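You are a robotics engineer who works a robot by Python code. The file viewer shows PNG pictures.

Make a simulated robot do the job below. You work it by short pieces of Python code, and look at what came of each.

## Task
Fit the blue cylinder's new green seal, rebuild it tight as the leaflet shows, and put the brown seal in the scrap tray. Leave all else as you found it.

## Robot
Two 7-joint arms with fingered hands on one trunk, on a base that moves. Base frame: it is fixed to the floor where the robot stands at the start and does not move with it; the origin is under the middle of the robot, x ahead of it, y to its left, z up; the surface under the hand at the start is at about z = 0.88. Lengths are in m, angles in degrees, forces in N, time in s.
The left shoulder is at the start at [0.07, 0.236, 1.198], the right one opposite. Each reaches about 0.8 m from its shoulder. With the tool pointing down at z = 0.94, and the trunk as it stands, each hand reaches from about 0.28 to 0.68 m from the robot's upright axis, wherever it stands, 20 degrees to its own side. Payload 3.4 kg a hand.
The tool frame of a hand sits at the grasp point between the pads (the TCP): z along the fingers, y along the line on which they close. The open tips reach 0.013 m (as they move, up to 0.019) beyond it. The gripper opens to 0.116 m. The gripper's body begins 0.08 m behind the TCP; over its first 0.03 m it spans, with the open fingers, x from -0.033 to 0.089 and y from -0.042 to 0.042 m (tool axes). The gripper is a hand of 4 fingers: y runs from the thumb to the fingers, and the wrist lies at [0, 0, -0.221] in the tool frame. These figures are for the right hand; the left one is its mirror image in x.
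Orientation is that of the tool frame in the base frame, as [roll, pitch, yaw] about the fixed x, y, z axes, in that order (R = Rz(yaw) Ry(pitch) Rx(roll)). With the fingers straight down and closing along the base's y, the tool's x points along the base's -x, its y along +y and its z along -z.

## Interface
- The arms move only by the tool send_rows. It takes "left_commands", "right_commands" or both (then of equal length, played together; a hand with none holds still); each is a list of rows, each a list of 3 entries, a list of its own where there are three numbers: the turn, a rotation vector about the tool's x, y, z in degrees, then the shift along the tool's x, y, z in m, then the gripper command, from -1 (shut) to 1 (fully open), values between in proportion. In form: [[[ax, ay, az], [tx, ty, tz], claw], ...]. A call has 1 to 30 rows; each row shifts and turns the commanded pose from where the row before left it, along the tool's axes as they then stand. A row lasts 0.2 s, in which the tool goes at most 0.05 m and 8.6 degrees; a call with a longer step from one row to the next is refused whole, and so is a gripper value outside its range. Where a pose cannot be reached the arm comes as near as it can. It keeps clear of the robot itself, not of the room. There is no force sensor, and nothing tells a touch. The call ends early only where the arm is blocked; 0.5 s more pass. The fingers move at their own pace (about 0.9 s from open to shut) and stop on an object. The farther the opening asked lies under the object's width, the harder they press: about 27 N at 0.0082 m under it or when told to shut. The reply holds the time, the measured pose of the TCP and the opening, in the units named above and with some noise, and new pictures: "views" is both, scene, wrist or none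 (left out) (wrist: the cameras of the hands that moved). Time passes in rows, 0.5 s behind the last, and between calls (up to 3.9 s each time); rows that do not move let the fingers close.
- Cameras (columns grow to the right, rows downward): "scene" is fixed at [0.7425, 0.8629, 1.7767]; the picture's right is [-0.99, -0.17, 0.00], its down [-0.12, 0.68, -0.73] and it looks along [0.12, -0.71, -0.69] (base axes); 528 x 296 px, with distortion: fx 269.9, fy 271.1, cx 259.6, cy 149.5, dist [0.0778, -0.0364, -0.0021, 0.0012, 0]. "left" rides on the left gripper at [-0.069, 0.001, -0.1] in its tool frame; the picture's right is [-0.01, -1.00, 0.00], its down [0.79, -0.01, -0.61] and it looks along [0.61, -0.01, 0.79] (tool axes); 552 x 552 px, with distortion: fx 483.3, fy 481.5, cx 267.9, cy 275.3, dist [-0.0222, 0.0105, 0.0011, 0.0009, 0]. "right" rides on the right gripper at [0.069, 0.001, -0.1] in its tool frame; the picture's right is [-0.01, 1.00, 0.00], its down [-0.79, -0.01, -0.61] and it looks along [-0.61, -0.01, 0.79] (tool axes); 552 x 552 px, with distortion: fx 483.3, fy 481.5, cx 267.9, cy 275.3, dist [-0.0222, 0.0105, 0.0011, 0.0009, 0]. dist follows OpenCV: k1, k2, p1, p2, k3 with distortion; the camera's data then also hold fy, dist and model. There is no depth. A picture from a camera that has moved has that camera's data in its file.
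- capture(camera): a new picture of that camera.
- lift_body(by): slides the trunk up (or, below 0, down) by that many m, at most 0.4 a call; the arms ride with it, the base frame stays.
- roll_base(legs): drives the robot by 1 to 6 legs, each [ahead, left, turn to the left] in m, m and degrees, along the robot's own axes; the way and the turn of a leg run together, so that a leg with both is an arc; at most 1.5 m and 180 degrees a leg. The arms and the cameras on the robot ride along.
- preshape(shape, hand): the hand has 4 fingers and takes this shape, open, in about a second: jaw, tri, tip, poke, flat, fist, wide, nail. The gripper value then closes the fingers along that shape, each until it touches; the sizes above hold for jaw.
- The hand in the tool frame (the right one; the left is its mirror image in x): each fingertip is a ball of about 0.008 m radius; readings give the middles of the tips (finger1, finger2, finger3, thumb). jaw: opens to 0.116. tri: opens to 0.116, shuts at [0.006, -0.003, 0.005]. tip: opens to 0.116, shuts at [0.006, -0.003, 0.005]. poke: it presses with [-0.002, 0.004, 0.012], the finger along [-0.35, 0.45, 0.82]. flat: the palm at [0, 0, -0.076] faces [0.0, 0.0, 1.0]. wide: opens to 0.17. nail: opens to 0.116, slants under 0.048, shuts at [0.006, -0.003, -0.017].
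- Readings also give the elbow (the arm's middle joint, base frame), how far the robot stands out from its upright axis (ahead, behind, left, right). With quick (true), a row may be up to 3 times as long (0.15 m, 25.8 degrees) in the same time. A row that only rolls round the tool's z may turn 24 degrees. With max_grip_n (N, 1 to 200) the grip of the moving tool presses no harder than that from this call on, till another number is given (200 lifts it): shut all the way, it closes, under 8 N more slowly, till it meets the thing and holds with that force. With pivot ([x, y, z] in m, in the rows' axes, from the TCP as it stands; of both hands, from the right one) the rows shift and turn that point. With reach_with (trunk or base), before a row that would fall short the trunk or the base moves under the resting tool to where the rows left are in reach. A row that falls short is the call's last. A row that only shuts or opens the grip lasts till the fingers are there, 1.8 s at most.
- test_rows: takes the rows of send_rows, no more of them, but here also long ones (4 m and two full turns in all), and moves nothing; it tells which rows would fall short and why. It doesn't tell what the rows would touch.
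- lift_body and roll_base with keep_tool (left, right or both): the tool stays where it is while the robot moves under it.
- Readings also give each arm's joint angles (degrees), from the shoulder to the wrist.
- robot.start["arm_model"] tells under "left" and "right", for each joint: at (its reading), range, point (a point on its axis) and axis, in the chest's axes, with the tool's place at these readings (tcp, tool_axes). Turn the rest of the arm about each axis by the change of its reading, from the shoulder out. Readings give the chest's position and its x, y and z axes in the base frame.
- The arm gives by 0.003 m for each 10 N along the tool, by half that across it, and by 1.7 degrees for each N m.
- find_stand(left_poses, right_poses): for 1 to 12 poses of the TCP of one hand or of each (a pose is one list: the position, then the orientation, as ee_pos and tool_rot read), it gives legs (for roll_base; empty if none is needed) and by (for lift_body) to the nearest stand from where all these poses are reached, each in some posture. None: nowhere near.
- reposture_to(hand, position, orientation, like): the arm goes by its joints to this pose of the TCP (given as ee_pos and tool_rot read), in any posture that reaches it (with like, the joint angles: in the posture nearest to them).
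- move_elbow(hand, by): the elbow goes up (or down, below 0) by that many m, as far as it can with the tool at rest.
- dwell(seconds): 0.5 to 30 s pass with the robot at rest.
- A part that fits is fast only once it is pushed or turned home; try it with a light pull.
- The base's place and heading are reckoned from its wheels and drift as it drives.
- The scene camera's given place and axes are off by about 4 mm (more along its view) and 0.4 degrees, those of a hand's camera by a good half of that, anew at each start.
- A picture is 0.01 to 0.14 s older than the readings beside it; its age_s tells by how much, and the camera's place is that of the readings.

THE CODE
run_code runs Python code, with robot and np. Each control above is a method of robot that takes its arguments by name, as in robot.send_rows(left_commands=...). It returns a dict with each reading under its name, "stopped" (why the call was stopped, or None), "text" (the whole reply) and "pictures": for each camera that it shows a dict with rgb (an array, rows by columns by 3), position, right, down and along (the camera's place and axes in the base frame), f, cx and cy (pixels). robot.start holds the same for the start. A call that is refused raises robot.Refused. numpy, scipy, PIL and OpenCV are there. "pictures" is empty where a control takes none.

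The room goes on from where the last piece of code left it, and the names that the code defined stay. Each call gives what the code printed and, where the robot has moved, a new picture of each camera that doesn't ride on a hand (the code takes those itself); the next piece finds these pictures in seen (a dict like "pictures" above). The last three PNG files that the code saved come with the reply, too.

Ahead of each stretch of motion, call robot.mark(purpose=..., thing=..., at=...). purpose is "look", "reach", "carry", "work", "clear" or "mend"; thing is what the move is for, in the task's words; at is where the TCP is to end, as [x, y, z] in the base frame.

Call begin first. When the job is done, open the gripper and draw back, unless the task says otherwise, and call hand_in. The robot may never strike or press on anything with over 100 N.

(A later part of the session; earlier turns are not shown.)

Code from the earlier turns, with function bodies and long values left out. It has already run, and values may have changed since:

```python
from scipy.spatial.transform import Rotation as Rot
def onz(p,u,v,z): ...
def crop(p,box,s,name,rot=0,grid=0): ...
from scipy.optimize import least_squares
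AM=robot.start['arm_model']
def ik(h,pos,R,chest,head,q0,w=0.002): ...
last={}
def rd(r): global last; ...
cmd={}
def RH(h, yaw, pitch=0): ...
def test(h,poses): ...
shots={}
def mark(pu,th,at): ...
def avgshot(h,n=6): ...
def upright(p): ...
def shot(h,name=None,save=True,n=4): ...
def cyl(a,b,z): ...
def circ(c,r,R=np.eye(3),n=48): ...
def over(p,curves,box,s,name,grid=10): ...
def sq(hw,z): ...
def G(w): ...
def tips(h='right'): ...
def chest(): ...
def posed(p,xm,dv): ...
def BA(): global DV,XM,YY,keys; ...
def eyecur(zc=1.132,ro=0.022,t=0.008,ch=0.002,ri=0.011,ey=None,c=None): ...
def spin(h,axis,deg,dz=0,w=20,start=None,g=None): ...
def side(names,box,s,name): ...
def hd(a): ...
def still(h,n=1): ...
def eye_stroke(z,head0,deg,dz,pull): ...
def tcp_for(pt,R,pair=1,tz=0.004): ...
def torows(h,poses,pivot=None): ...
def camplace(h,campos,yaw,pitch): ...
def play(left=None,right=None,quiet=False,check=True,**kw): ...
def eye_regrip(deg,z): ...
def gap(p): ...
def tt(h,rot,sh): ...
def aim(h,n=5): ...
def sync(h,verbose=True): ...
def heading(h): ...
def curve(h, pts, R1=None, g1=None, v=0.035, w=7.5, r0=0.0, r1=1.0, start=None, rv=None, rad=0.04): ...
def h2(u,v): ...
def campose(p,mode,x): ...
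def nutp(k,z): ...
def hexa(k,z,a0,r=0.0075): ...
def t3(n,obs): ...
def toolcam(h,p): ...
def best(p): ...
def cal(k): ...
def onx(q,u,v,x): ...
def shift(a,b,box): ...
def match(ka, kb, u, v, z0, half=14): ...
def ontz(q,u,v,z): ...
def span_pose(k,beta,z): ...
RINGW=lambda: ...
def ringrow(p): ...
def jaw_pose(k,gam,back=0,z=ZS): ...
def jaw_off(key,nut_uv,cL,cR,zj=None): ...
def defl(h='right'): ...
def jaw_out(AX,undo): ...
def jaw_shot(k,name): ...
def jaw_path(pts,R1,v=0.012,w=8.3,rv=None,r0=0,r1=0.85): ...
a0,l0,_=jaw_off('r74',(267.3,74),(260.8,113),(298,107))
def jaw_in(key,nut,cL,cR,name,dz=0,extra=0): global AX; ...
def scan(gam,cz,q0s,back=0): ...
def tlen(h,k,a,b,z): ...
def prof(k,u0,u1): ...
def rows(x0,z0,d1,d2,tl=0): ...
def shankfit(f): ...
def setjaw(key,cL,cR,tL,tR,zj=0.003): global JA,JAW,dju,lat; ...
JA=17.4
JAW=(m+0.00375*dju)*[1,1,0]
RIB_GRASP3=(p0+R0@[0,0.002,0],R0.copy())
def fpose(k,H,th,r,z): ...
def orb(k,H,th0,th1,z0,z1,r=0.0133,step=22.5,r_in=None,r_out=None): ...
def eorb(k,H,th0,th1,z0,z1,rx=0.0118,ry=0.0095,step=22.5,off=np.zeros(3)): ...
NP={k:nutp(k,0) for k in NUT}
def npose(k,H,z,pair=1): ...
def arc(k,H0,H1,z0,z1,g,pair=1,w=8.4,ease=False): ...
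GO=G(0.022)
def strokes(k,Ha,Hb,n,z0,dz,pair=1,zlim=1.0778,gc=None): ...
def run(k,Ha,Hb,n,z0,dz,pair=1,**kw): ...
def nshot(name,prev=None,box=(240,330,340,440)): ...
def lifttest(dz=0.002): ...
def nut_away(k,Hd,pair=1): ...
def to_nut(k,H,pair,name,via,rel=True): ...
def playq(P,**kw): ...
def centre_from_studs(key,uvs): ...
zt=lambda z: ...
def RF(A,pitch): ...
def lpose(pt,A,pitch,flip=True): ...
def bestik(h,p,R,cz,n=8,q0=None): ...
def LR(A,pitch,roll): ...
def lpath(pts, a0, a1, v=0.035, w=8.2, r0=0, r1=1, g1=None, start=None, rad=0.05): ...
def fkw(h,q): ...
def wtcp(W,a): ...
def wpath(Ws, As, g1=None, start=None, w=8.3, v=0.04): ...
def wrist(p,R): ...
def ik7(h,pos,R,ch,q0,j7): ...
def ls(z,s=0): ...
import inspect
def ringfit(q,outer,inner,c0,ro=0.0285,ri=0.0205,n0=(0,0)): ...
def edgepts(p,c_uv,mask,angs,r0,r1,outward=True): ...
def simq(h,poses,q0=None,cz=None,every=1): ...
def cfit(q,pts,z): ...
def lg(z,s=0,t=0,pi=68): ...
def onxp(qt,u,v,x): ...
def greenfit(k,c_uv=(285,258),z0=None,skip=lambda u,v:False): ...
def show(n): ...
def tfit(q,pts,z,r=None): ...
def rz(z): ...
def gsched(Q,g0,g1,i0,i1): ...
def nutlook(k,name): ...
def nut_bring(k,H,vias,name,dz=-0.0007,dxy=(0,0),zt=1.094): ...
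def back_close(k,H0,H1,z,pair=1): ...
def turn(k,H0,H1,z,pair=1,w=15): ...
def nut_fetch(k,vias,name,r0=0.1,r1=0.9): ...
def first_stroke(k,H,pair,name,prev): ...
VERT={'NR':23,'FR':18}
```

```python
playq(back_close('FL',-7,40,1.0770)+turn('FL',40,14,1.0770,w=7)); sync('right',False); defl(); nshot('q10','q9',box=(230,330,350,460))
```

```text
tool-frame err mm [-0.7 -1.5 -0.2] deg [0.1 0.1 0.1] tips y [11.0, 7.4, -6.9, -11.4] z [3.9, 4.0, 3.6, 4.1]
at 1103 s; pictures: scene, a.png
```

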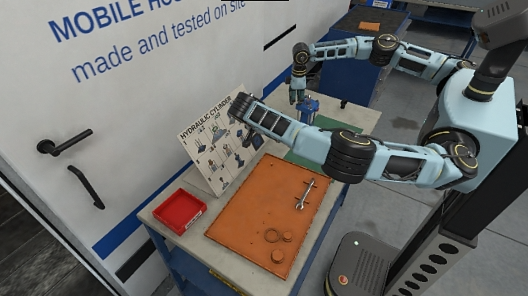

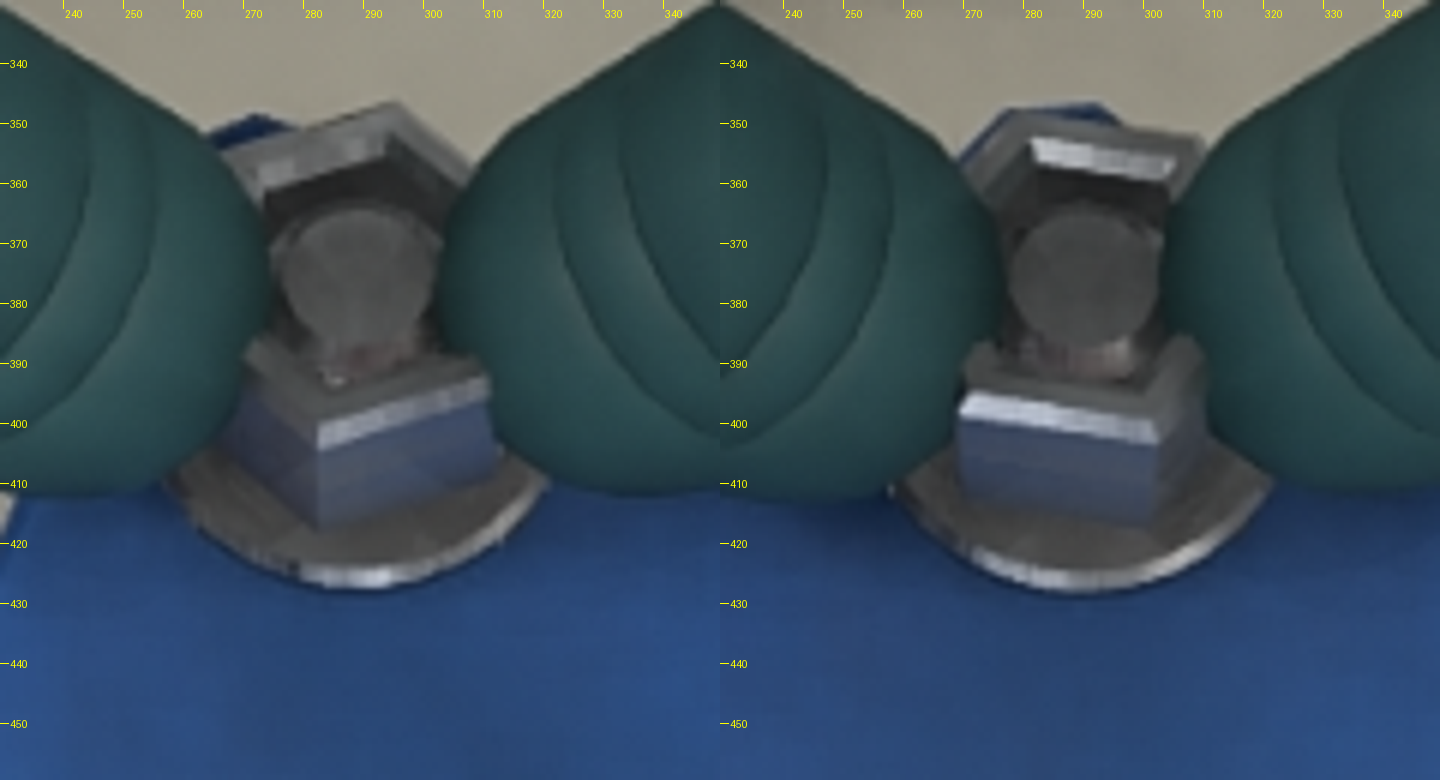

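```python
VERT['FL']=37
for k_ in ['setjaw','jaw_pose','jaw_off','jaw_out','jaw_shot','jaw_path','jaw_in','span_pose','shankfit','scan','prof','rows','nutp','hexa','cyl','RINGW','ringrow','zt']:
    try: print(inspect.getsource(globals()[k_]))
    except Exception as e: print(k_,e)
for n in ['JAW','JA','ZS','AX','NANG','GAM','dju','lat','NUT','RIBH','RING','SPA','SPR','SPH']: print(n,globals().get(n))
for i in range(56,112):
    k_='r%d'%i
    if k_ in shots:
        p=shots[k_]; v=-p['R'][:,0]; e=p['cmd'][1].T@(p['tcp']-p['cmd'][0])*1000
        print(k_,p['tcp'],round(np.degrees(np.arctan2(v[1],v[0]))%360,1),'err',e.round(1),np.round(Rot.from_matrix(p['cmd'][1].T@p['R']).as_rotvec(degrees=True),1),(np.array(p['tips'])[:,1]*1000).round(1))
```

```text
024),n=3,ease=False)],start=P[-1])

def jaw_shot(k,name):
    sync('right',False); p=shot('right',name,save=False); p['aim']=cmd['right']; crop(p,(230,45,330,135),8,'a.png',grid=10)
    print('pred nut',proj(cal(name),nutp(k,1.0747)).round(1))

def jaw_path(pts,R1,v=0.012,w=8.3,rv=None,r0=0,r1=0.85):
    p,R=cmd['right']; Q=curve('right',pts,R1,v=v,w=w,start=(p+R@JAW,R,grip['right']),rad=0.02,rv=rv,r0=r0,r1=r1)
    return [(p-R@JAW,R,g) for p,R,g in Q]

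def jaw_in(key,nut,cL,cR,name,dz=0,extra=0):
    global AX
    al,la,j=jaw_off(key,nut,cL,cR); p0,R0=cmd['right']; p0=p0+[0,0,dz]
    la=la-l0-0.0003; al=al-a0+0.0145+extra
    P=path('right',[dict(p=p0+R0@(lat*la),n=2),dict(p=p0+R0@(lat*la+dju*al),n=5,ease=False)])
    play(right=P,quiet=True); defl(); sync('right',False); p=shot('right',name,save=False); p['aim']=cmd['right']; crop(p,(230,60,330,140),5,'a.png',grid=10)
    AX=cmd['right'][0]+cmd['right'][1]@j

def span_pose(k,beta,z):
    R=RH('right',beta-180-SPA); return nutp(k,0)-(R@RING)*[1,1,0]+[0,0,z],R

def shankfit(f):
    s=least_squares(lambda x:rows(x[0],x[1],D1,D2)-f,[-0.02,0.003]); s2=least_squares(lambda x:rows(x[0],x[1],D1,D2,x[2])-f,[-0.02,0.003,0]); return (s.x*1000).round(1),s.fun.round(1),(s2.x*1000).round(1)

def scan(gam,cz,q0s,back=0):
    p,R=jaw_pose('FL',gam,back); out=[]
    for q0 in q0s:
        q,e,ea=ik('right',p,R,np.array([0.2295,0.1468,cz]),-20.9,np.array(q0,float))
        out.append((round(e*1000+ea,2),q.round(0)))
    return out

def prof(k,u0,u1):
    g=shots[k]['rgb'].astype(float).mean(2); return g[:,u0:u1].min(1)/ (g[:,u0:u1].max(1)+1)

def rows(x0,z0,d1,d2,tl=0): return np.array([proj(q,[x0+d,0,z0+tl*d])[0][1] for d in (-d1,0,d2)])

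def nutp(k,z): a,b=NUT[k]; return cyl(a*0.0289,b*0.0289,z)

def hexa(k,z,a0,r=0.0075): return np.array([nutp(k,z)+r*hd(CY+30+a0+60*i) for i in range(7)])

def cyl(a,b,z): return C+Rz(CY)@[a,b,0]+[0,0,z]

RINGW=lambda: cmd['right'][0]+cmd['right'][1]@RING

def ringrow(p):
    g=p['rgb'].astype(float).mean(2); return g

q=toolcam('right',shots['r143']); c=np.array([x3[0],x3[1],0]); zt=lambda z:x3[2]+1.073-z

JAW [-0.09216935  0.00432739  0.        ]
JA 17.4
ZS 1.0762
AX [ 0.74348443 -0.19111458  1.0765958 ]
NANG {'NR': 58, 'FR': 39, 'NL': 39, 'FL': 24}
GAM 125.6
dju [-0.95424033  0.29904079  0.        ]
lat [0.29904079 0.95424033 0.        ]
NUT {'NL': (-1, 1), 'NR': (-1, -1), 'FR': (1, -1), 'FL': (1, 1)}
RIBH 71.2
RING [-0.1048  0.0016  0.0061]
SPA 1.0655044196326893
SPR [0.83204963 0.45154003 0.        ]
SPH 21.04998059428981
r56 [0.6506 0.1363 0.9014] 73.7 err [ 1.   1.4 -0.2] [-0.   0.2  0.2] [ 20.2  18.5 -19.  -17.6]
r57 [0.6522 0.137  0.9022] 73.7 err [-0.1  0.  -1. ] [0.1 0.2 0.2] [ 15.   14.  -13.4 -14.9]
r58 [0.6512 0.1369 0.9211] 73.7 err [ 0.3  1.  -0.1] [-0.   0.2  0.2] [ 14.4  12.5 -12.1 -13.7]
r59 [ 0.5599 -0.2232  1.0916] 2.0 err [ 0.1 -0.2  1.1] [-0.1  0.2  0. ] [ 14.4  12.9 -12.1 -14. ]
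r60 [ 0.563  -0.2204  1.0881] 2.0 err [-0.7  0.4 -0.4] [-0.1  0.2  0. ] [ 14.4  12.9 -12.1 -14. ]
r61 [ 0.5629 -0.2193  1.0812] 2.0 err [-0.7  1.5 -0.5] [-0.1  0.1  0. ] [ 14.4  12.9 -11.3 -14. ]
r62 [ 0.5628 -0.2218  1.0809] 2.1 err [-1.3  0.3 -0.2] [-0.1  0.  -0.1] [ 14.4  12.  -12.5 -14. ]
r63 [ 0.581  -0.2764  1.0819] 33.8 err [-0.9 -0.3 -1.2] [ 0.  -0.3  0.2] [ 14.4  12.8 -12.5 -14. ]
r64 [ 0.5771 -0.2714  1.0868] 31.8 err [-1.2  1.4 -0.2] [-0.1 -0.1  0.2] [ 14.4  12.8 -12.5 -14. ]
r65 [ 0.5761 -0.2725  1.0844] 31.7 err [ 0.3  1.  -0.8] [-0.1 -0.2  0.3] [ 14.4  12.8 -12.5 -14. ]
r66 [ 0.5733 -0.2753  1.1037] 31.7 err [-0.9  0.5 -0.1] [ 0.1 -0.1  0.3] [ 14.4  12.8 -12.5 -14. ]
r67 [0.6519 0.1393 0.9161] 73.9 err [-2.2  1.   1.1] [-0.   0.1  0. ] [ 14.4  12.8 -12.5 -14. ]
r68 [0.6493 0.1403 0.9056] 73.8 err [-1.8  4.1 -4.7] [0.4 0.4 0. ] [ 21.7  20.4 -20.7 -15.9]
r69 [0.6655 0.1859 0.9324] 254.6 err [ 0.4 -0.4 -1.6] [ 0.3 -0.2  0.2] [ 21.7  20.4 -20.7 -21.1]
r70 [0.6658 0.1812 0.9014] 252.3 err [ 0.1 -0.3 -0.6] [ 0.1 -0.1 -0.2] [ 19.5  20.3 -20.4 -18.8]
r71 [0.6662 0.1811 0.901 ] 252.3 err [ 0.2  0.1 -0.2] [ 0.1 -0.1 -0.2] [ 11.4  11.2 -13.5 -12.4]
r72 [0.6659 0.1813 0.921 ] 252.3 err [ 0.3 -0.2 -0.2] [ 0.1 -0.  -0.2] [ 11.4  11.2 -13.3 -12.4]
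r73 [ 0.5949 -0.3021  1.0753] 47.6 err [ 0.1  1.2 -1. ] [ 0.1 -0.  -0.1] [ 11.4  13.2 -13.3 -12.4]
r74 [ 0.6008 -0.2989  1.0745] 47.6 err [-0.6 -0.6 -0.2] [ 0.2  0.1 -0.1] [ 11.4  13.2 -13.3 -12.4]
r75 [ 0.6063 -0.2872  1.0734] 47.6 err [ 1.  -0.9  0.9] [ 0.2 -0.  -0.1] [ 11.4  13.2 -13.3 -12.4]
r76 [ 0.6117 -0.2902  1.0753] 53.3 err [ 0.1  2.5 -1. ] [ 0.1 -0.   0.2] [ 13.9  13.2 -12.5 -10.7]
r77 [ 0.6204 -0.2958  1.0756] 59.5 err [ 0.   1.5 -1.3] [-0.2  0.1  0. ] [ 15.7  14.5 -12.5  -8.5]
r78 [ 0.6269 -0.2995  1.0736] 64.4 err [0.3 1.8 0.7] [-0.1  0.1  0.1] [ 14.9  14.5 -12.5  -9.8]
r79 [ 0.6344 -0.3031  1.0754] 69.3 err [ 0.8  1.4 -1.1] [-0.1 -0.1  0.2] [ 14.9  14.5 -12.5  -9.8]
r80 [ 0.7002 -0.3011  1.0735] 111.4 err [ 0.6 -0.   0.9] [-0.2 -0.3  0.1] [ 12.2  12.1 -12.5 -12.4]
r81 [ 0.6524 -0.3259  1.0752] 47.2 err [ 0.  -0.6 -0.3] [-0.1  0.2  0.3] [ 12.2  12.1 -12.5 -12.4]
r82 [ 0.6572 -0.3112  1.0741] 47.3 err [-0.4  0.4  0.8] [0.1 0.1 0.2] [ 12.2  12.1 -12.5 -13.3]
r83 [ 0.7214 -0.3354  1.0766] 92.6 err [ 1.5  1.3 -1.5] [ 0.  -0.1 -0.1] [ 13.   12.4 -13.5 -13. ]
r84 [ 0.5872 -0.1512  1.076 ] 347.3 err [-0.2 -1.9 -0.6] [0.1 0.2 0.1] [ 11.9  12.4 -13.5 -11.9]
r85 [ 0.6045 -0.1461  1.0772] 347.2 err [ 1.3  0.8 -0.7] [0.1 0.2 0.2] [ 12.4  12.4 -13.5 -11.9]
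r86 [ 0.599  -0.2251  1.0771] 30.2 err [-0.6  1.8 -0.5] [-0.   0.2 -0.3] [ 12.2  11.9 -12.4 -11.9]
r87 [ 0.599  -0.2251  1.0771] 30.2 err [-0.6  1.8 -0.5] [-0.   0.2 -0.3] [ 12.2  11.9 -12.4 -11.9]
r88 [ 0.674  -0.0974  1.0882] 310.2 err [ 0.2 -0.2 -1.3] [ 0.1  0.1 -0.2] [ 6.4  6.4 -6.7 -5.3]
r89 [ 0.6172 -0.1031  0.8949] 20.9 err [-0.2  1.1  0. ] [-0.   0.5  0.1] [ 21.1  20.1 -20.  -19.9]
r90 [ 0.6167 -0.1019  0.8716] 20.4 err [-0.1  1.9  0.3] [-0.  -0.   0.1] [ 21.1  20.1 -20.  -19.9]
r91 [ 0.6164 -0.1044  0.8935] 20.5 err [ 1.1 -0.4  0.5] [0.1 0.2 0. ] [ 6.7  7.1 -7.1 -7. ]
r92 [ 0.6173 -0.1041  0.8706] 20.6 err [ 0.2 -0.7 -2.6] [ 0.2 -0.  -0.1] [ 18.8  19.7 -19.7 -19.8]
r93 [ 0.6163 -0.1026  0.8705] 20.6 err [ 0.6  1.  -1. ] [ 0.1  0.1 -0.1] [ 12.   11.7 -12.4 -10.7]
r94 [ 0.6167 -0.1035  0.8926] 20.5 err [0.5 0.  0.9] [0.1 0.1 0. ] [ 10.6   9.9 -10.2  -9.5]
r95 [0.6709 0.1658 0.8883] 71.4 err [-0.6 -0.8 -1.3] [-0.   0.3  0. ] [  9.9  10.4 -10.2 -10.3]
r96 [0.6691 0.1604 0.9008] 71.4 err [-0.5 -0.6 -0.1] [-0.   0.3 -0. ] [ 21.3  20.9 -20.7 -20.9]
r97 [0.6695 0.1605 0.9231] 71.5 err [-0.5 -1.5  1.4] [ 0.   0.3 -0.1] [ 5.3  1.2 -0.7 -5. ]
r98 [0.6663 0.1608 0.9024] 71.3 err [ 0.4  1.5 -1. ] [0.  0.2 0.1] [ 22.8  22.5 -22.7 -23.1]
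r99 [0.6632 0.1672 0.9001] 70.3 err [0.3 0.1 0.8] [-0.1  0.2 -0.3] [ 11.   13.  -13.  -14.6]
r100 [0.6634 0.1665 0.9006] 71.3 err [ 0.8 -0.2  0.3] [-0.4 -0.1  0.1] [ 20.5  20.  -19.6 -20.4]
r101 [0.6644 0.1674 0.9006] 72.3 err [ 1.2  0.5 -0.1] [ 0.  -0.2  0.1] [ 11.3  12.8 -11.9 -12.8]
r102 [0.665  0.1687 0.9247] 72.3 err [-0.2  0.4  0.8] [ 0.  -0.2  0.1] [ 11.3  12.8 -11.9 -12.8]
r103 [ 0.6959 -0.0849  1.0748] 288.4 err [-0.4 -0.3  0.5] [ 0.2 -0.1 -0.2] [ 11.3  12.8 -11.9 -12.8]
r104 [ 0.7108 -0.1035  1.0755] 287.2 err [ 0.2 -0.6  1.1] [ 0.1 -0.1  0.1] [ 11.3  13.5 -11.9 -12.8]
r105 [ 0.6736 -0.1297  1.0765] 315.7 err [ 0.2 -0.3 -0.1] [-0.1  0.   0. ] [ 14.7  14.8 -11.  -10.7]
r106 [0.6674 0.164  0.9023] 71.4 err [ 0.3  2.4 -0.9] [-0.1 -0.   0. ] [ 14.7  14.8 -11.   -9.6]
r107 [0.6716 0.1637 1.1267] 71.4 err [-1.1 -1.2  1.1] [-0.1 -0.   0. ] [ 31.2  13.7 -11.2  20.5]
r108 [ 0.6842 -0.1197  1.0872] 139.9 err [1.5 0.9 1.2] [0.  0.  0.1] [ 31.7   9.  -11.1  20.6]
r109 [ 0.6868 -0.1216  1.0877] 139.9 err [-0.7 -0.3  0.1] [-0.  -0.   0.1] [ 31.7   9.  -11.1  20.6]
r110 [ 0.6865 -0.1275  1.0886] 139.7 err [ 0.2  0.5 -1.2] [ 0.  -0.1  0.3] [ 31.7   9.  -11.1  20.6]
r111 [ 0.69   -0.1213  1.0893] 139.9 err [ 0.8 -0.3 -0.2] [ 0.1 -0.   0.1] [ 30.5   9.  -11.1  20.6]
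at 1103 s; pictures: none, as the robot has not moved
```

```python
print(l0,a0)
side(['r70','r72','r102','ribs_placed'],(190,30,380,552),2,'cmp1.png')
side(['r74','r75','r76','r77','r78','r79'],(235,55,325,150),3,'cmp2.png')
side(['r82','r83','r85','r86','r104','r105'],(235,55,325,150),3,'cmp3.png')
```

```text
-0.0005779494020200569 0.014960947871311445
at 1103 s; pictures: cmp1.png, cmp2.png, cmp3.png
```

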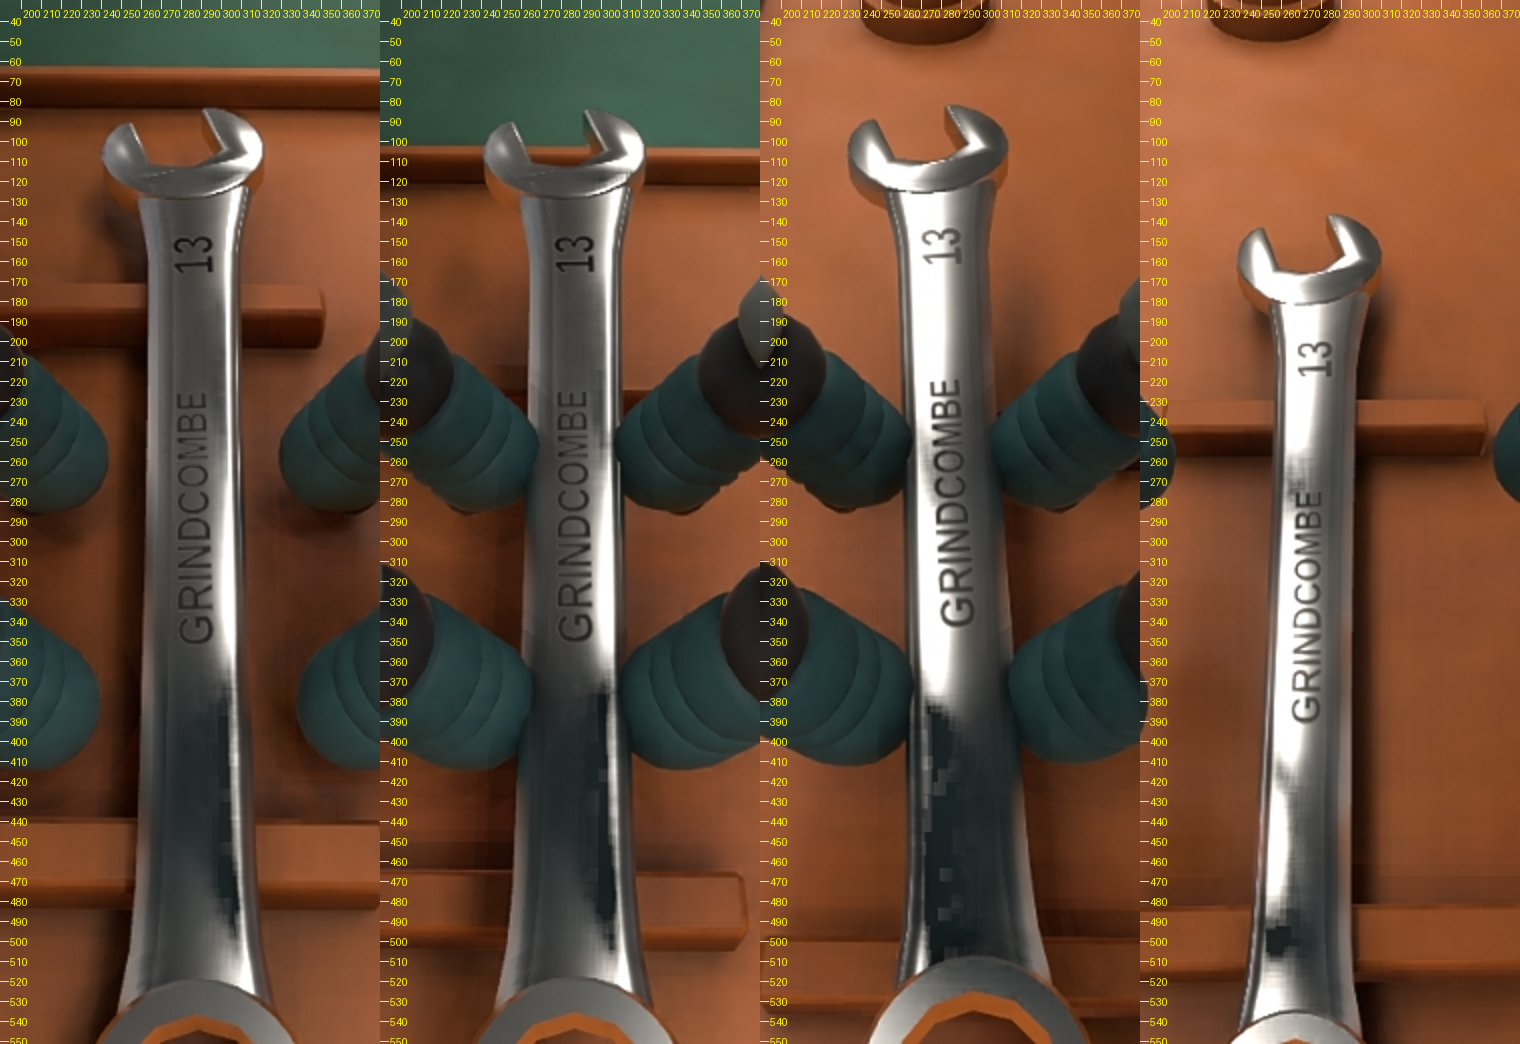

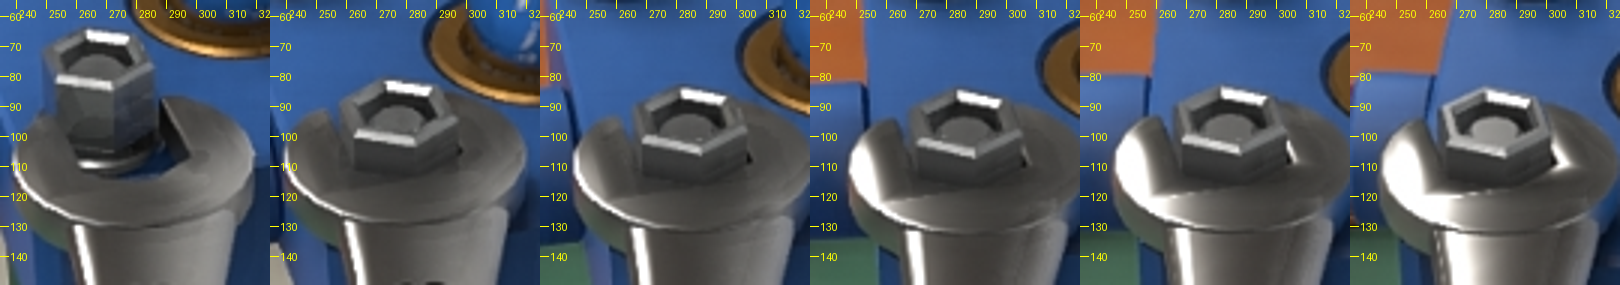

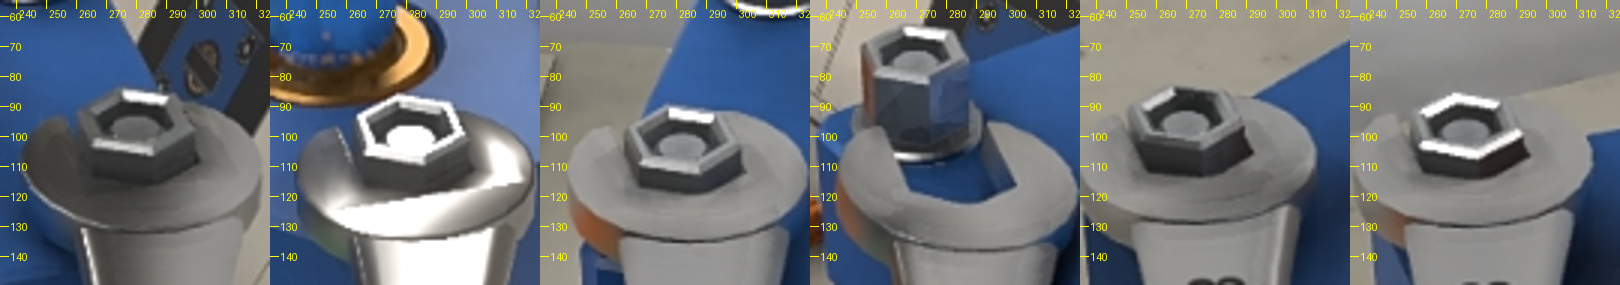

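```python
def jp(k,H,z=1.0762,back=0):
    R=RH('right',H); return NP[k]-(R@JAW)*[1,1,0]+back*hd(H+180+JA)+[0,0,z],R
print(np.array(AM['right']['range']).tolist(), last['right_joint angles'])
q0s=[[100,10,-108,55,-70,85,150],[90,5,-80,50,-60,90,160],[120,-10,-60,40,-20,110,160],[80,-15,-30,40,10,100,165],[100,20,-130,50,-90,70,160]]
for cz in (1.07,1.15,1.22,1.28,1.34):
    for H in (-70,-78,-86,-94):
        p_,R_=jp('FL',H); out=[]
        for q0 in q0s:
            q,e,ea=ik('right',p_,R_,np.array([0.2305,0.146,cz]),-20.9,np.array(q0,float))
            if e<0.001 and ea<0.5 and q[6]>0: out.append(q.round(0).astype(int).tolist())
        print(cz,H,out[:2])
```

```text
[[-66.0, 170.0], [-23.0, 147.0], [-147.0, 147.0], [2.0, 144.0], [-164.0, 164.0], [-115.0, 115.0], [-172.0, 172.0]] [99.8, 9.5, -111.1, 43.6, -69.4, 83.9, 86.6]
1.07 -70 [[136, -2, -140, 49, -25, 94, 170], [136, -2, -140, 49, -25, 94, 170]]
1.07 -78 []
1.07 -86 []
1.07 -94 []
1.15 -70 []
1.15 -78 []
1.15 -86 []
1.15 -94 []
1.22 -70 []
1.22 -78 []
1.22 -86 []
1.22 -94 []
1.28 -70 []
1.28 -78 []
1.28 -86 []
1.28 -94 []
1.34 -70 []
1.34 -78 []
1.34 -86 []
1.34 -94 []
at 1103 s; pictures: none, as the robot has not moved
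```

```python
def ikr(p_,R_,cz,q0):
    q,e,ea=ik('right',p_,R_,np.array([0.2305,0.146,cz]),-20.9,np.array(q0,float)); return q.round(0).astype(int).tolist(),round(e*1000,1),round(ea,1)
for cz in (1.07,1.15,1.22,1.28):
    print('chest',cz)
    print('  ribs normal',ikr(*RIB_GRASP3,cz,[100,-10,-120,70,-70,70,110]),'flipped',ikr(*RIB_GRASP3,cz,[100,-10,-120,70,110,-70,-70]))
    for k_,H in (('FL',-45),('FL',-95),('NL',4),('NL',-45),('NR',7),('NR',-42),('FR',62),('FR',14)):
        print('  ',k_,H,ikr(*jp(k_,H),cz,[100,15,-108,60,110,-85,-80-H]))
t=robot.test_rows(right_commands=torows('right',[(cmd['right'][0]+[0,0,0.06],cmd['right'][1],GO),(RIB_GRASP3[0]+[0,0,0.2],RIB_GRASP3[1],GO),(RIB_GRASP3[0],RIB_GRASP3[1],GO)]))['text']; print(t)
```

```text
chest 1.07
  ribs normal ([105, -20, -98, 59, -70, 86, 75], np.float64(0.0), np.float64(0.0)) flipped ([102, -19, -94, 59, 103, -89, -105], np.float64(0.0), np.float64(0.0))
   FL -45 ([114, 18, -86, 64, 107, -110, -16], np.float64(0.0), np.float64(0.0))
   FL -95 ([113, -13, -81, 11, 91, -112, 11], np.float64(2.2), np.float64(0.6))
   NL 4 ([125, 37, -97, 87, 117, -106, -63], np.float64(0.0), np.float64(0.0))
   NL -45 ([117, 26, -85, 82, 113, -109, -4], np.float64(0.0), np.float64(0.0))
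   NR 7 ([128, 46, -101, 89, 117, -107, -73], np.float64(0.0), np.float64(0.0))
   NR -42 ([125, 37, -95, 89, 118, -106, -14], np.float64(0.0), np.float64(0.0))
   FR 62 ([115, 22, -95, 34, 100, -112, -160], np.float64(0.0), np.float64(0.0))
   FR 14 ([124, 37, -103, 70, 113, -107, -92], np.float64(0.0), np.float64(0.0))
chest 1.15
  ribs normal ([87, -19, -92, 60, -92, 88, 77], np.float64(0.0), np.float64(0.0)) flipped ([87, -19, -93, 60, 89, -87, -103], np.float64(0.0), np.float64(0.0))
   FL -45 ([111, 24, -94, 76, 108, -99, -13], np.float64(0.0), np.float64(0.0))
   FL -95 ([109, 2, -96, 43, 107, -100, 25], np.float64(0.0), np.float64(0.0))
   NL 4 ([118, 42, -100, 97, 112, -97, -60], np.float64(0.0), np.float64(0.0))
   NL -45 ([114, 30, -95, 93, 112, -96, -3], np.float64(0.0), np.float64(0.0))
   NR 7 ([121, 52, -104, 100, 111, -98, -71], np.float64(0.0), np.float64(0.0))
   NR -42 ([118, 41, -99, 100, 113, -96, -11], np.float64(0.0), np.float64(0.0))
   FR 62 ([113, 32, -105, 53, 107, -99, -153], np.float64(0.0), np.float64(0.0))
   FR 14 ([118, 43, -104, 81, 109, -98, -88], np.float64(0.0), np.float64(0.0))
chest 1.22
  ribs normal ([76, -20, -93, 56, -102, 84, 75], np.float64(0.0), np.float64(0.0)) flipped ([77, -20, -94, 56, 80, -83, -105], np.float64(0.0), np.float64(0.0))
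   FL -45 ([109, 25, -103, 82, 108, -88, -12], np.float64(0.0), np.float64(0.0))
   FL -95 ([105, 6, -103, 52, 109, -91, 29], np.float64(0.0), np.float64(0.0))
   NL 4 ([115, 44, -107, 103, 108, -87, -59], np.float64(0.0), np.float64(0.0))
   NL -45 ([113, 31, -104, 98, 110, -85, -2], np.float64(0.0), np.float64(0.0))
   NR 7 ([116, 54, -108, 105, 106, -89, -69], np.float64(0.0), np.float64(0.0))
   NR -42 ([115, 43, -107, 105, 108, -86, -10], np.float64(0.0), np.float64(0.0))
   FR 62 ([109, 36, -110, 61, 107, -90, -150], np.float64(0.0), np.float64(0.0))
   FR 14 ([113, 45, -109, 87, 106, -89, -87], np.float64(0.0), np.float64(0.0))
chest 1.28
  ribs normal ([65, -21, -90, 50, -114, 81, 71], np.float64(2.3), np.float64(0.7)) flipped ([65, -21, -90, 50, 66, -81, -109], np.float64(2.2), np.float64(0.7))
   FL -45 ([106, 25, -109, 84, 106, -80, -11], np.float64(0.0), np.float64(0.0))
   FL -95 ([101, 7, -107, 55, 108, -83, 30], np.float64(0.0), np.float64(0.0))
   NL 4 ([110, 44, -111, 105, 102, -80, -58], np.float64(0.0), np.float64(0.0))
   NL -45 ([110, 30, -110, 100, 105, -77, -1], np.float64(0.0), np.float64(0.0))
   NR 7 ([110, 55, -111, 107, 100, -82, -68], np.float64(0.0), np.float64(0.0))
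   NR -42 ([110, 43, -110, 107, 102, -80, -8], np.float64(0.0), np.float64(0.0))
   FR 62 ([103, 37, -111, 63, 106, -83, -149], np.float64(0.0), np.float64(0.0))
   FR 14 ([108, 46, -112, 89, 103, -82, -86], np.float64(0.0), np.float64(0.0))
right hand would fall short: row 3 (row 3: the arm would meet the robot's body; short by 0.026 m and 0.0 degrees; the last pose is in reach with the trunk moved by -0.1 m; with reach_with the robot looks for a place from which the rows are in reach)
right fingertips at the last pose, as now bent (base frame): [[0.652, 0.15, 0.897], [0.667, 0.185, 0.898], [0.681, 0.18, 0.898], [0.673, 0.144, 0.897]]
at 1103 s; pictures: scene
```

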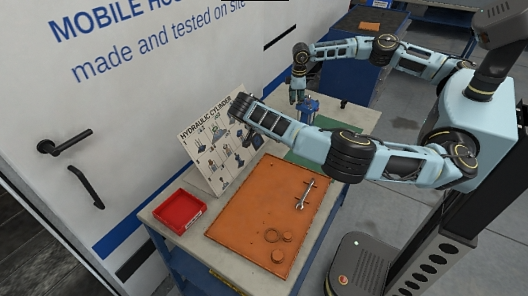

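```python
P=[(*npose('FL',14,1.0765),GO),(*npose('FL',26,1.0760),GO),(*npose('FL',37,1.0757),G(0.017)),(*npose('FL',37,1.0757),-1)]+[(*npose('FL',H,1.0757),-1) for H in (33,27,21,15,10)]
mark('work','nut',npose('FL',10,1.0757)[0])
play(right=P,check=False,quiet=True,quick=True,max_grip_n=22); sync('right',False); defl(); nshot('q11','q10',box=(230,330,350,460))
```

```text
tool-frame err mm [-1.  -0.5 -0.4] deg [ 0.   0.3 -0.4] tips y [7.2, 3.2, -4.5, -10.1] z [2.2, 0.2, -0.5, 1.4]
at 1106 s; pictures: scene, a.png
```

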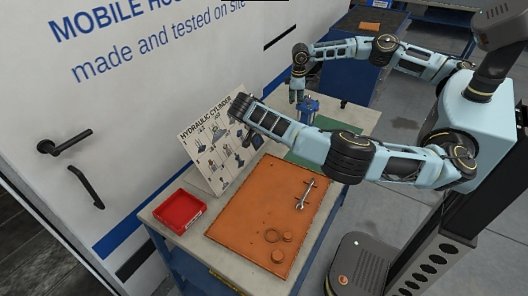

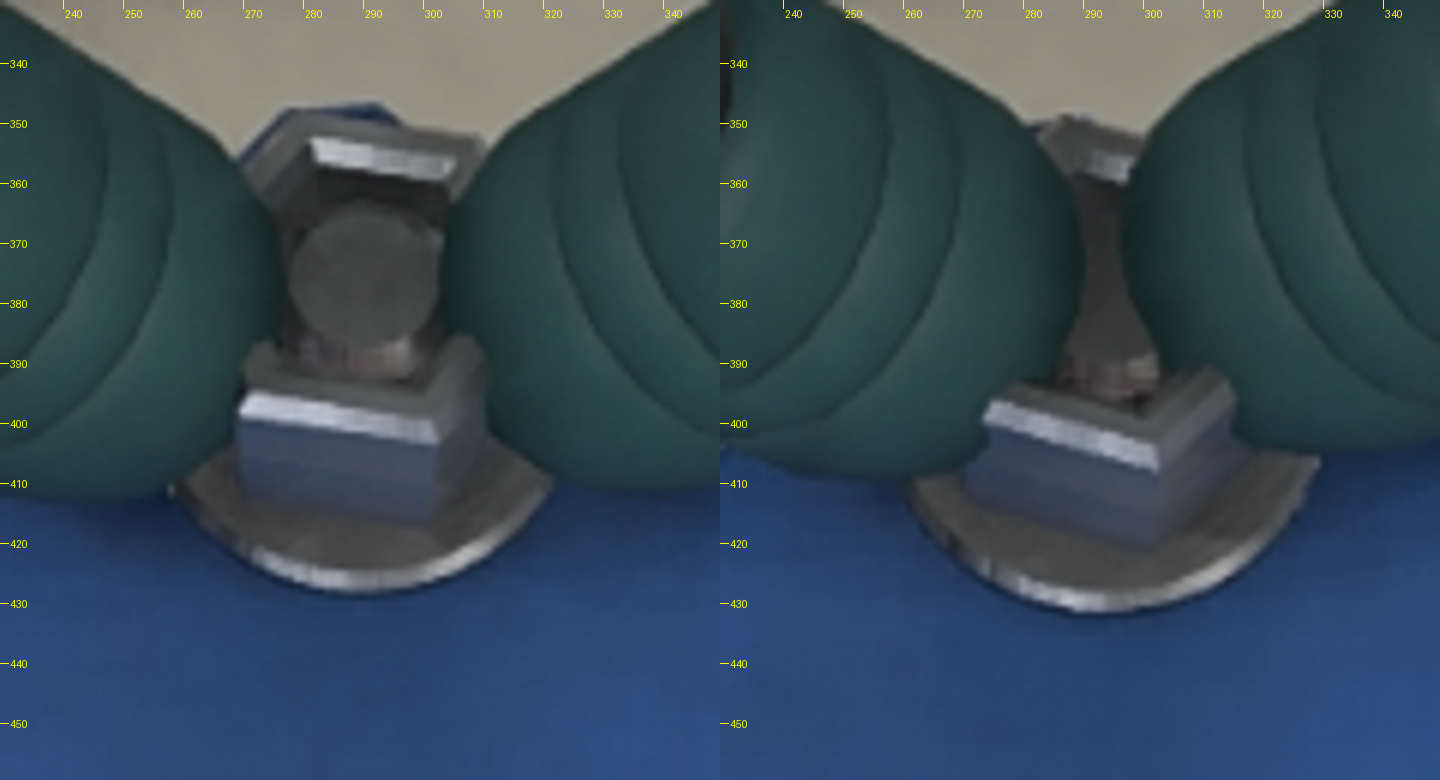

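```python
p0,R0=cmd['right']; mark('clear','nut',p0+[0,0,0.07])
play(right=[(p0,R0,G(0.012)),(p0,R0,G(0.028))],max_grip_n=8,quiet=True); defl()
mark('reach','spanner',RIB_GRASP3[0])
e=np.array([0.665,-0.13,1.16])
P=curve('right',[p0+[0,0,0.05],p0+[-0.02,0.02,0.075],e],RH('right',-5),v=0.035,rad=0.02,r0=0.3)
p_=shot('right','q12',save=False)
e=np.array([0.70,-0.02,1.19]); P=curve('right',[p0+[0,0,0.06],e],RH('right',35),v=0.035,rad=0.03,r0=0.2)
play(right=P); sync('right',False)
p=shot('right','top1'); p['aim']=cmd['right']; p=shot('left','top1l',save=False); p['aim']=cmd['left']; crop(p,(225,235,345,335),8,'b.png',grid=10)
side(['q12'],(230,330,350,460),5,'a.png')
```

```text
tool-frame err mm [ 2.8  0.3 -1.7] deg [ 0.2  0.4 -0.1] tips y [21.6, 21.8, -20.1, -22.2] z [5.2, 4.3, 3.7, 4.2]
right pos [ 0.7016 -0.0211  1.1905] err mm [ 1.6 -1.1  0.5] deg [-0.3  0.  -0.1] w 0.0288 q [116.6, 5.6, -104.4, 67.9, -61.7, 90.2, 93.1] t 1110.2
at 1110 s; pictures: scene, top1.png, b.png, a.png
```

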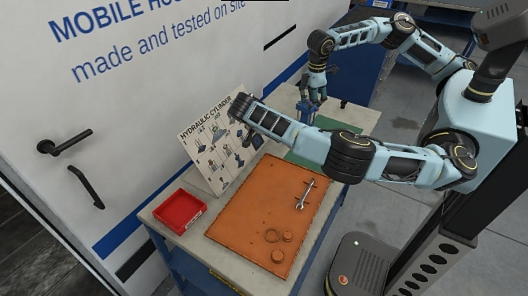

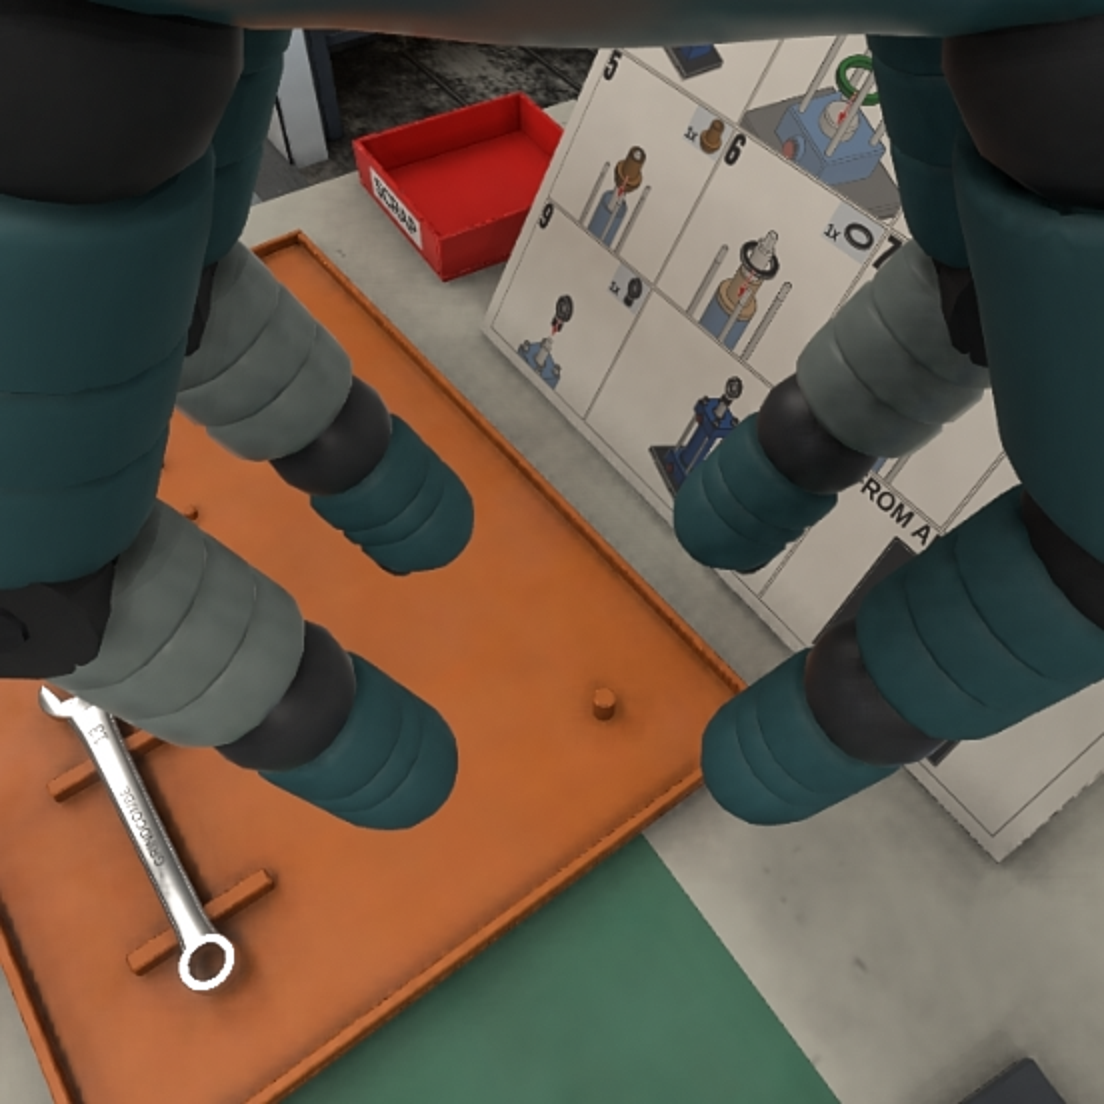

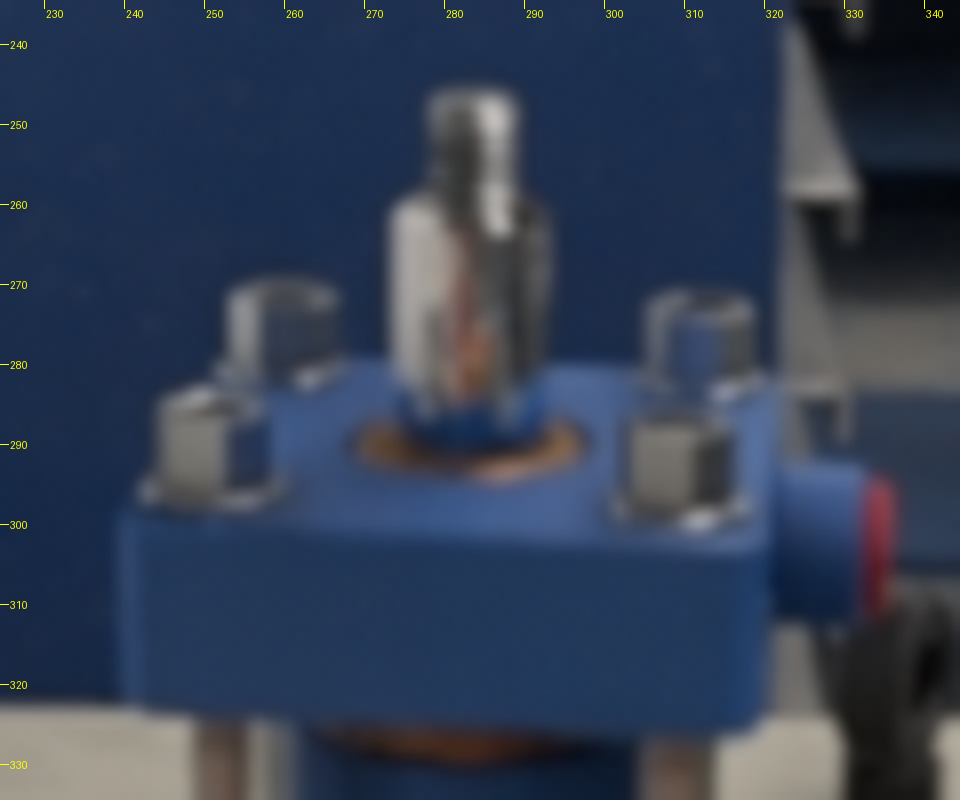

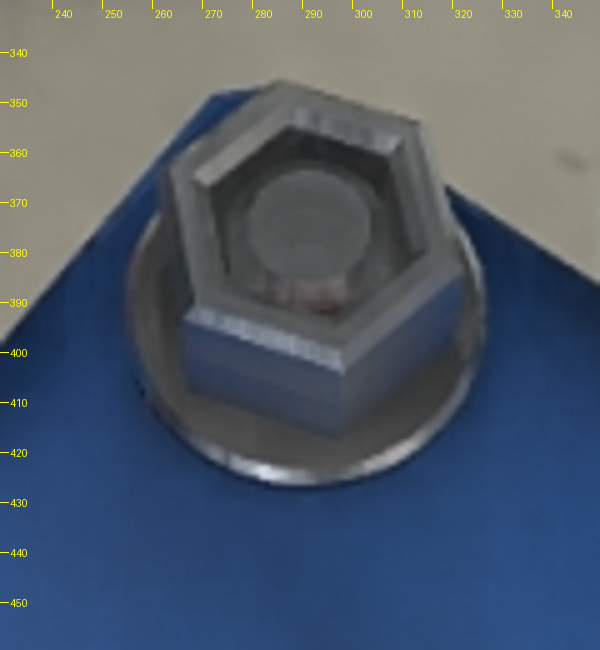

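```python
VERT['FL']=24
def rpy(R): return [float(x) for x in Rot.from_matrix(R).as_euler('xyz',degrees=True)]
tp=np.array([0.655,0.10,1.16]); tR=RH('right',65)
qf=ikr(tp,tR,1.283,[110,-5,-104,70,118,-90,-100]); print(qf)
try:
    r=rd(robot.reposture_to(hand='right',position=[float(x) for x in tp],orientation=rpy(tR),like=[float(x) for x in qf[0]]))
    print(r['text']); sync('right')
except robot.Refused as e: print('refused',e)
```

```text
([114, -6, -99, 73, 116, -86, -100], np.float64(0.0), np.float64(0.0))
time_s: 1114.2
left_ee_pos: [0.8393, 0.1506, 1.1713]
left_tool_rot: [180.0, -38.1, -111.1]
left_grip_width: 0.0837
left_shape: tri
left_fingertips: [[-0.0187, 0.0499, 0.0045], [0.0188, 0.0506, 0.0039], [0.0186, -0.05, 0.004], [-0.0194, -0.0501, 0.0042]]
left_joint angles: [116.5, 44.0, -123.8, 65.5, -29.1, 76.9, 8.5]
left_elbow: [0.6252, 0.4357, 1.3653]
right_ee_pos: [0.654, 0.1001, 1.1592]
right_tool_rot: [-179.9, 0.0, -115.2]
right_grip_width: 0.0289
right_shape: tri
right_fingertips: [[0.0193, 0.0225, 0.003], [-0.019, 0.0222, 0.0043], [-0.0191, -0.0218, 0.0037], [0.0181, -0.0216, 0.0054]]
right_joint angles: [113.1, -4.9, -97.7, 74.5, 114.5, -87.2, -98.6]
right_elbow: [0.4577, -0.1381, 1.3847]
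trunk travel left (down, up): [-0.789, 0.151]
robot x, y, heading: [0.2262, 0.1476, -20.5]
stands out: [0.641, 0.263, 0.484, 0.291]
chest position: [0.2301, 0.1483, 1.2823]
chest axes: [[0.9341, -0.3569, -0.0032], [0.3569, 0.9341, -0.0015], [0.0035, 0.0003, 1.0]]
sync right drift [-44.9 120.1 -30.2] [ 1.000e-02 -1.000e-02  3.002e+01] meas-aim [-1.3  0.1 -0.7]
at 1114 s; pictures: scene
```

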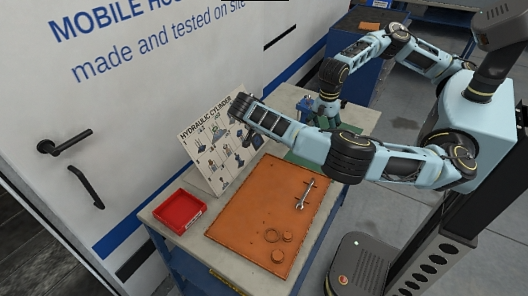

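```python
def hexang(key,pts,z=1.0747):
    q=cal(key); X=np.array([onz(q,u,v,z) for u,v in pts])[:,:2]
    def f(x):
        d=X-x[:2]; a=np.degrees(np.arctan2(d[:,1],d[:,0])); da=(a-x[2]+30)%60-30
        return np.r_[(np.linalg.norm(d,axis=1)-x[3])*1000,np.radians(da)*7]
    c0=X.mean(0); d=X[0]-c0; s=least_squares(f,np.r_[c0,np.degrees(np.arctan2(d[1],d[0])),0.007])
    return round(s.x[2]%60,1),s.x[:2].round(4),round(s.x[3]*1000,1),round(np.abs(s.fun).max(),2)
shots['q12']['aim']=shots['q12']['cmd']
print('NR',hexang('n10',[(279.2,375.3),(307.7,373.7),(324.2,394.2),(314.7,419.2),(284.7,421.3),(269.2,399.7)]))
print('FR',hexang('m10',[(275.5,232.7),(300.2,232.7),(301.2,265.5),(274.5,265.5)]))
print('NL',hexang('o9',[(276.7,365),(307,365.8),(306.7,415),(275,413.8)]))
print('FL',hexang('q12',[(286,345.5),(313,354),(318.5,384),(298,400),(269,390),(264,363)]))
print({k:v.round(4) for k,v in NP.items()})
r=rd(robot.lift_body(by=-0.125)); print(r['chest position']); sync('right',False); sync('left',False)
rp,rR=RIB_GRASP3
P=curve('right',[np.r_[rp[:2],0.99],np.r_[rp[:2],0.922]],rR,G(0.026),v=0.03,rad=0.03)
play(right=P); sync('right')
p=shot('right','sp1',save=False); p['aim']=cmd['right']; side(['ribs_placed','sp1'],(190,100,380,552),2,'a.png'); print(shots['ribs_placed']['tcp'])
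```

```text
NR (np.float64(23.3), array([ 0.6646, -0.2153]), np.float64(6.9), np.float64(0.26))
FR (np.float64(17.3), array([ 0.7174, -0.2404]), np.float64(6.9), np.float64(0.15))
NL (np.float64(19.6), array([ 0.692 , -0.1645]), np.float64(6.9), np.float64(0.12))
FL (np.float64(19.4), array([ 0.7444, -0.1896]), np.float64(6.8), np.float64(0.64))
{'NL': array([ 0.692 , -0.1639,  0.    ]), 'NR': array([ 0.6652, -0.2164,  0.    ]), 'FR': array([ 0.7176, -0.241 ,  0.    ]), 'FL': array([ 0.7437, -0.1895,  0.    ])}
[0.2306, 0.1474, 1.1568]
right pos [0.6672 0.1647 0.9219] err mm [-0.6  0.5 -0.1] deg [-0.2  0.3  0.1] w 0.0272 q [100.2, -20.6, -105.1, 60.3, 107.9, -79.0, -104.4] t 1118.9
sync right drift [-0.2  0.2  0.4] [ 0.   -0.    0.01] meas-aim [-0.4  0.3 -0.5]
[0.6705 0.1634 0.9278]
at 1119 s; pictures: scene, a.png
```

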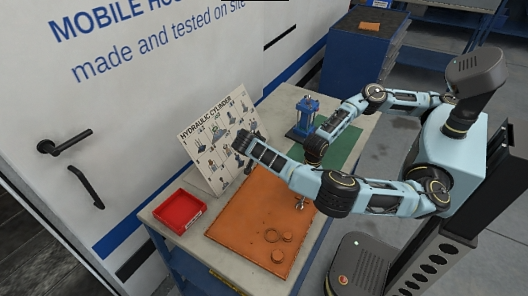

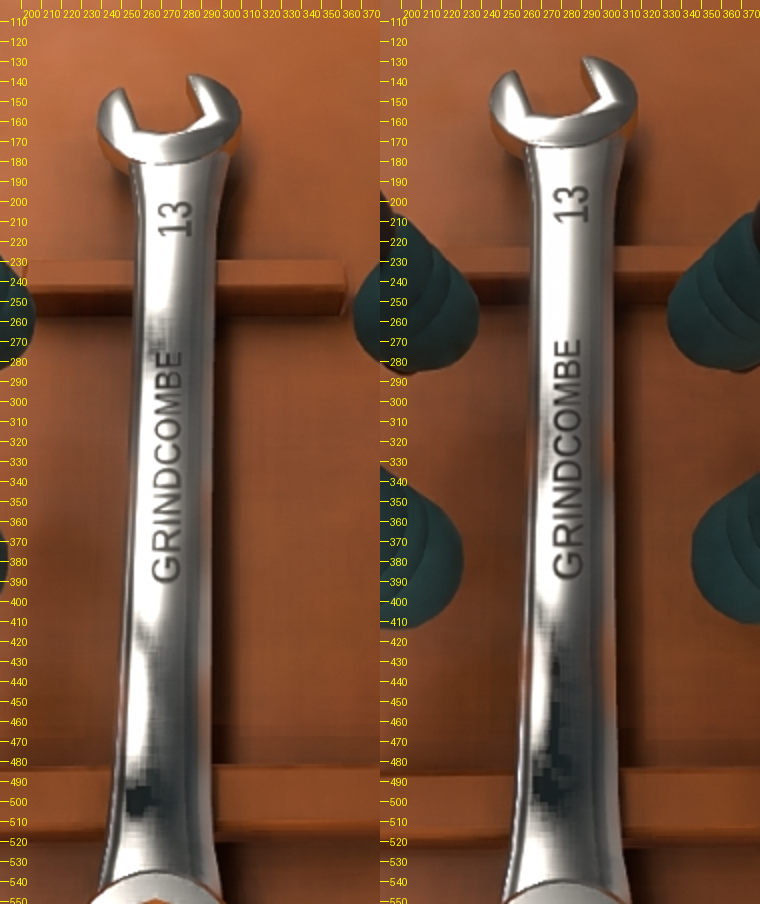

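```python
def shank(key,rows_,z):
    p=shots[key]; q=toolcam('right',p); rgb=p['rgb'].astype(float); sat=(rgb[...,0]-rgb[...,2])/(rgb.sum(2)+20); out=[]
    for v in rows_:
        s=sat[v-1:v+2,245:325].mean(0); m=np.where(s<0.15)[0]; m=m[np.abs(m-np.median(m))<28]
        a,b=ontz(q,245+m[0]-0.5,v,z),ontz(q,245+m[-1]+0.5,v,z); out.append(np.r_[(a+b)[:2]/2,np.linalg.norm(a-b)])
    out=np.array(out)*1000; c=np.polyfit(out[:,0],out[:,1],1); print(key,'y0',c[1].round(2),'yaw',np.degrees(c[0]).round(2),'w',out[:,2].round(1)); return c
rws=[200,290,310,330,350,430,450,470]
zz=best(shots['sp1'])[0][2]-0.897
c=shank('sp1',rws,zz); c0=shank('r70',[150,215,295,310,330,420],0.0044)
q=toolcam('right',shots['sp1']); print((ontz(q,261,156,zz-0.002)+ontz(q,291,149,zz-0.002))/2)
q=toolcam('right',shots['r70']); print((ontz(q,264,111,0.0024)+ontz(q,299,104,0.0024))/2)
crop(shots['q12'],(255,338,330,420),12,'a.png',grid=10)
```

```text
sp1 y0 1.1 yaw 1.4 w [15.3 13.2 11.6  9.5 12.4  9.9 10.7 12.4]
r70 y0 0.38 yaw 0.38 w [16.1 14.  12.8 12.5 12.4 12.3]
[-0.08663028  0.00333071  0.02285716]
[-0.08622905  0.00110873  0.0024    ]
at 1119 s; pictures: a.png
```

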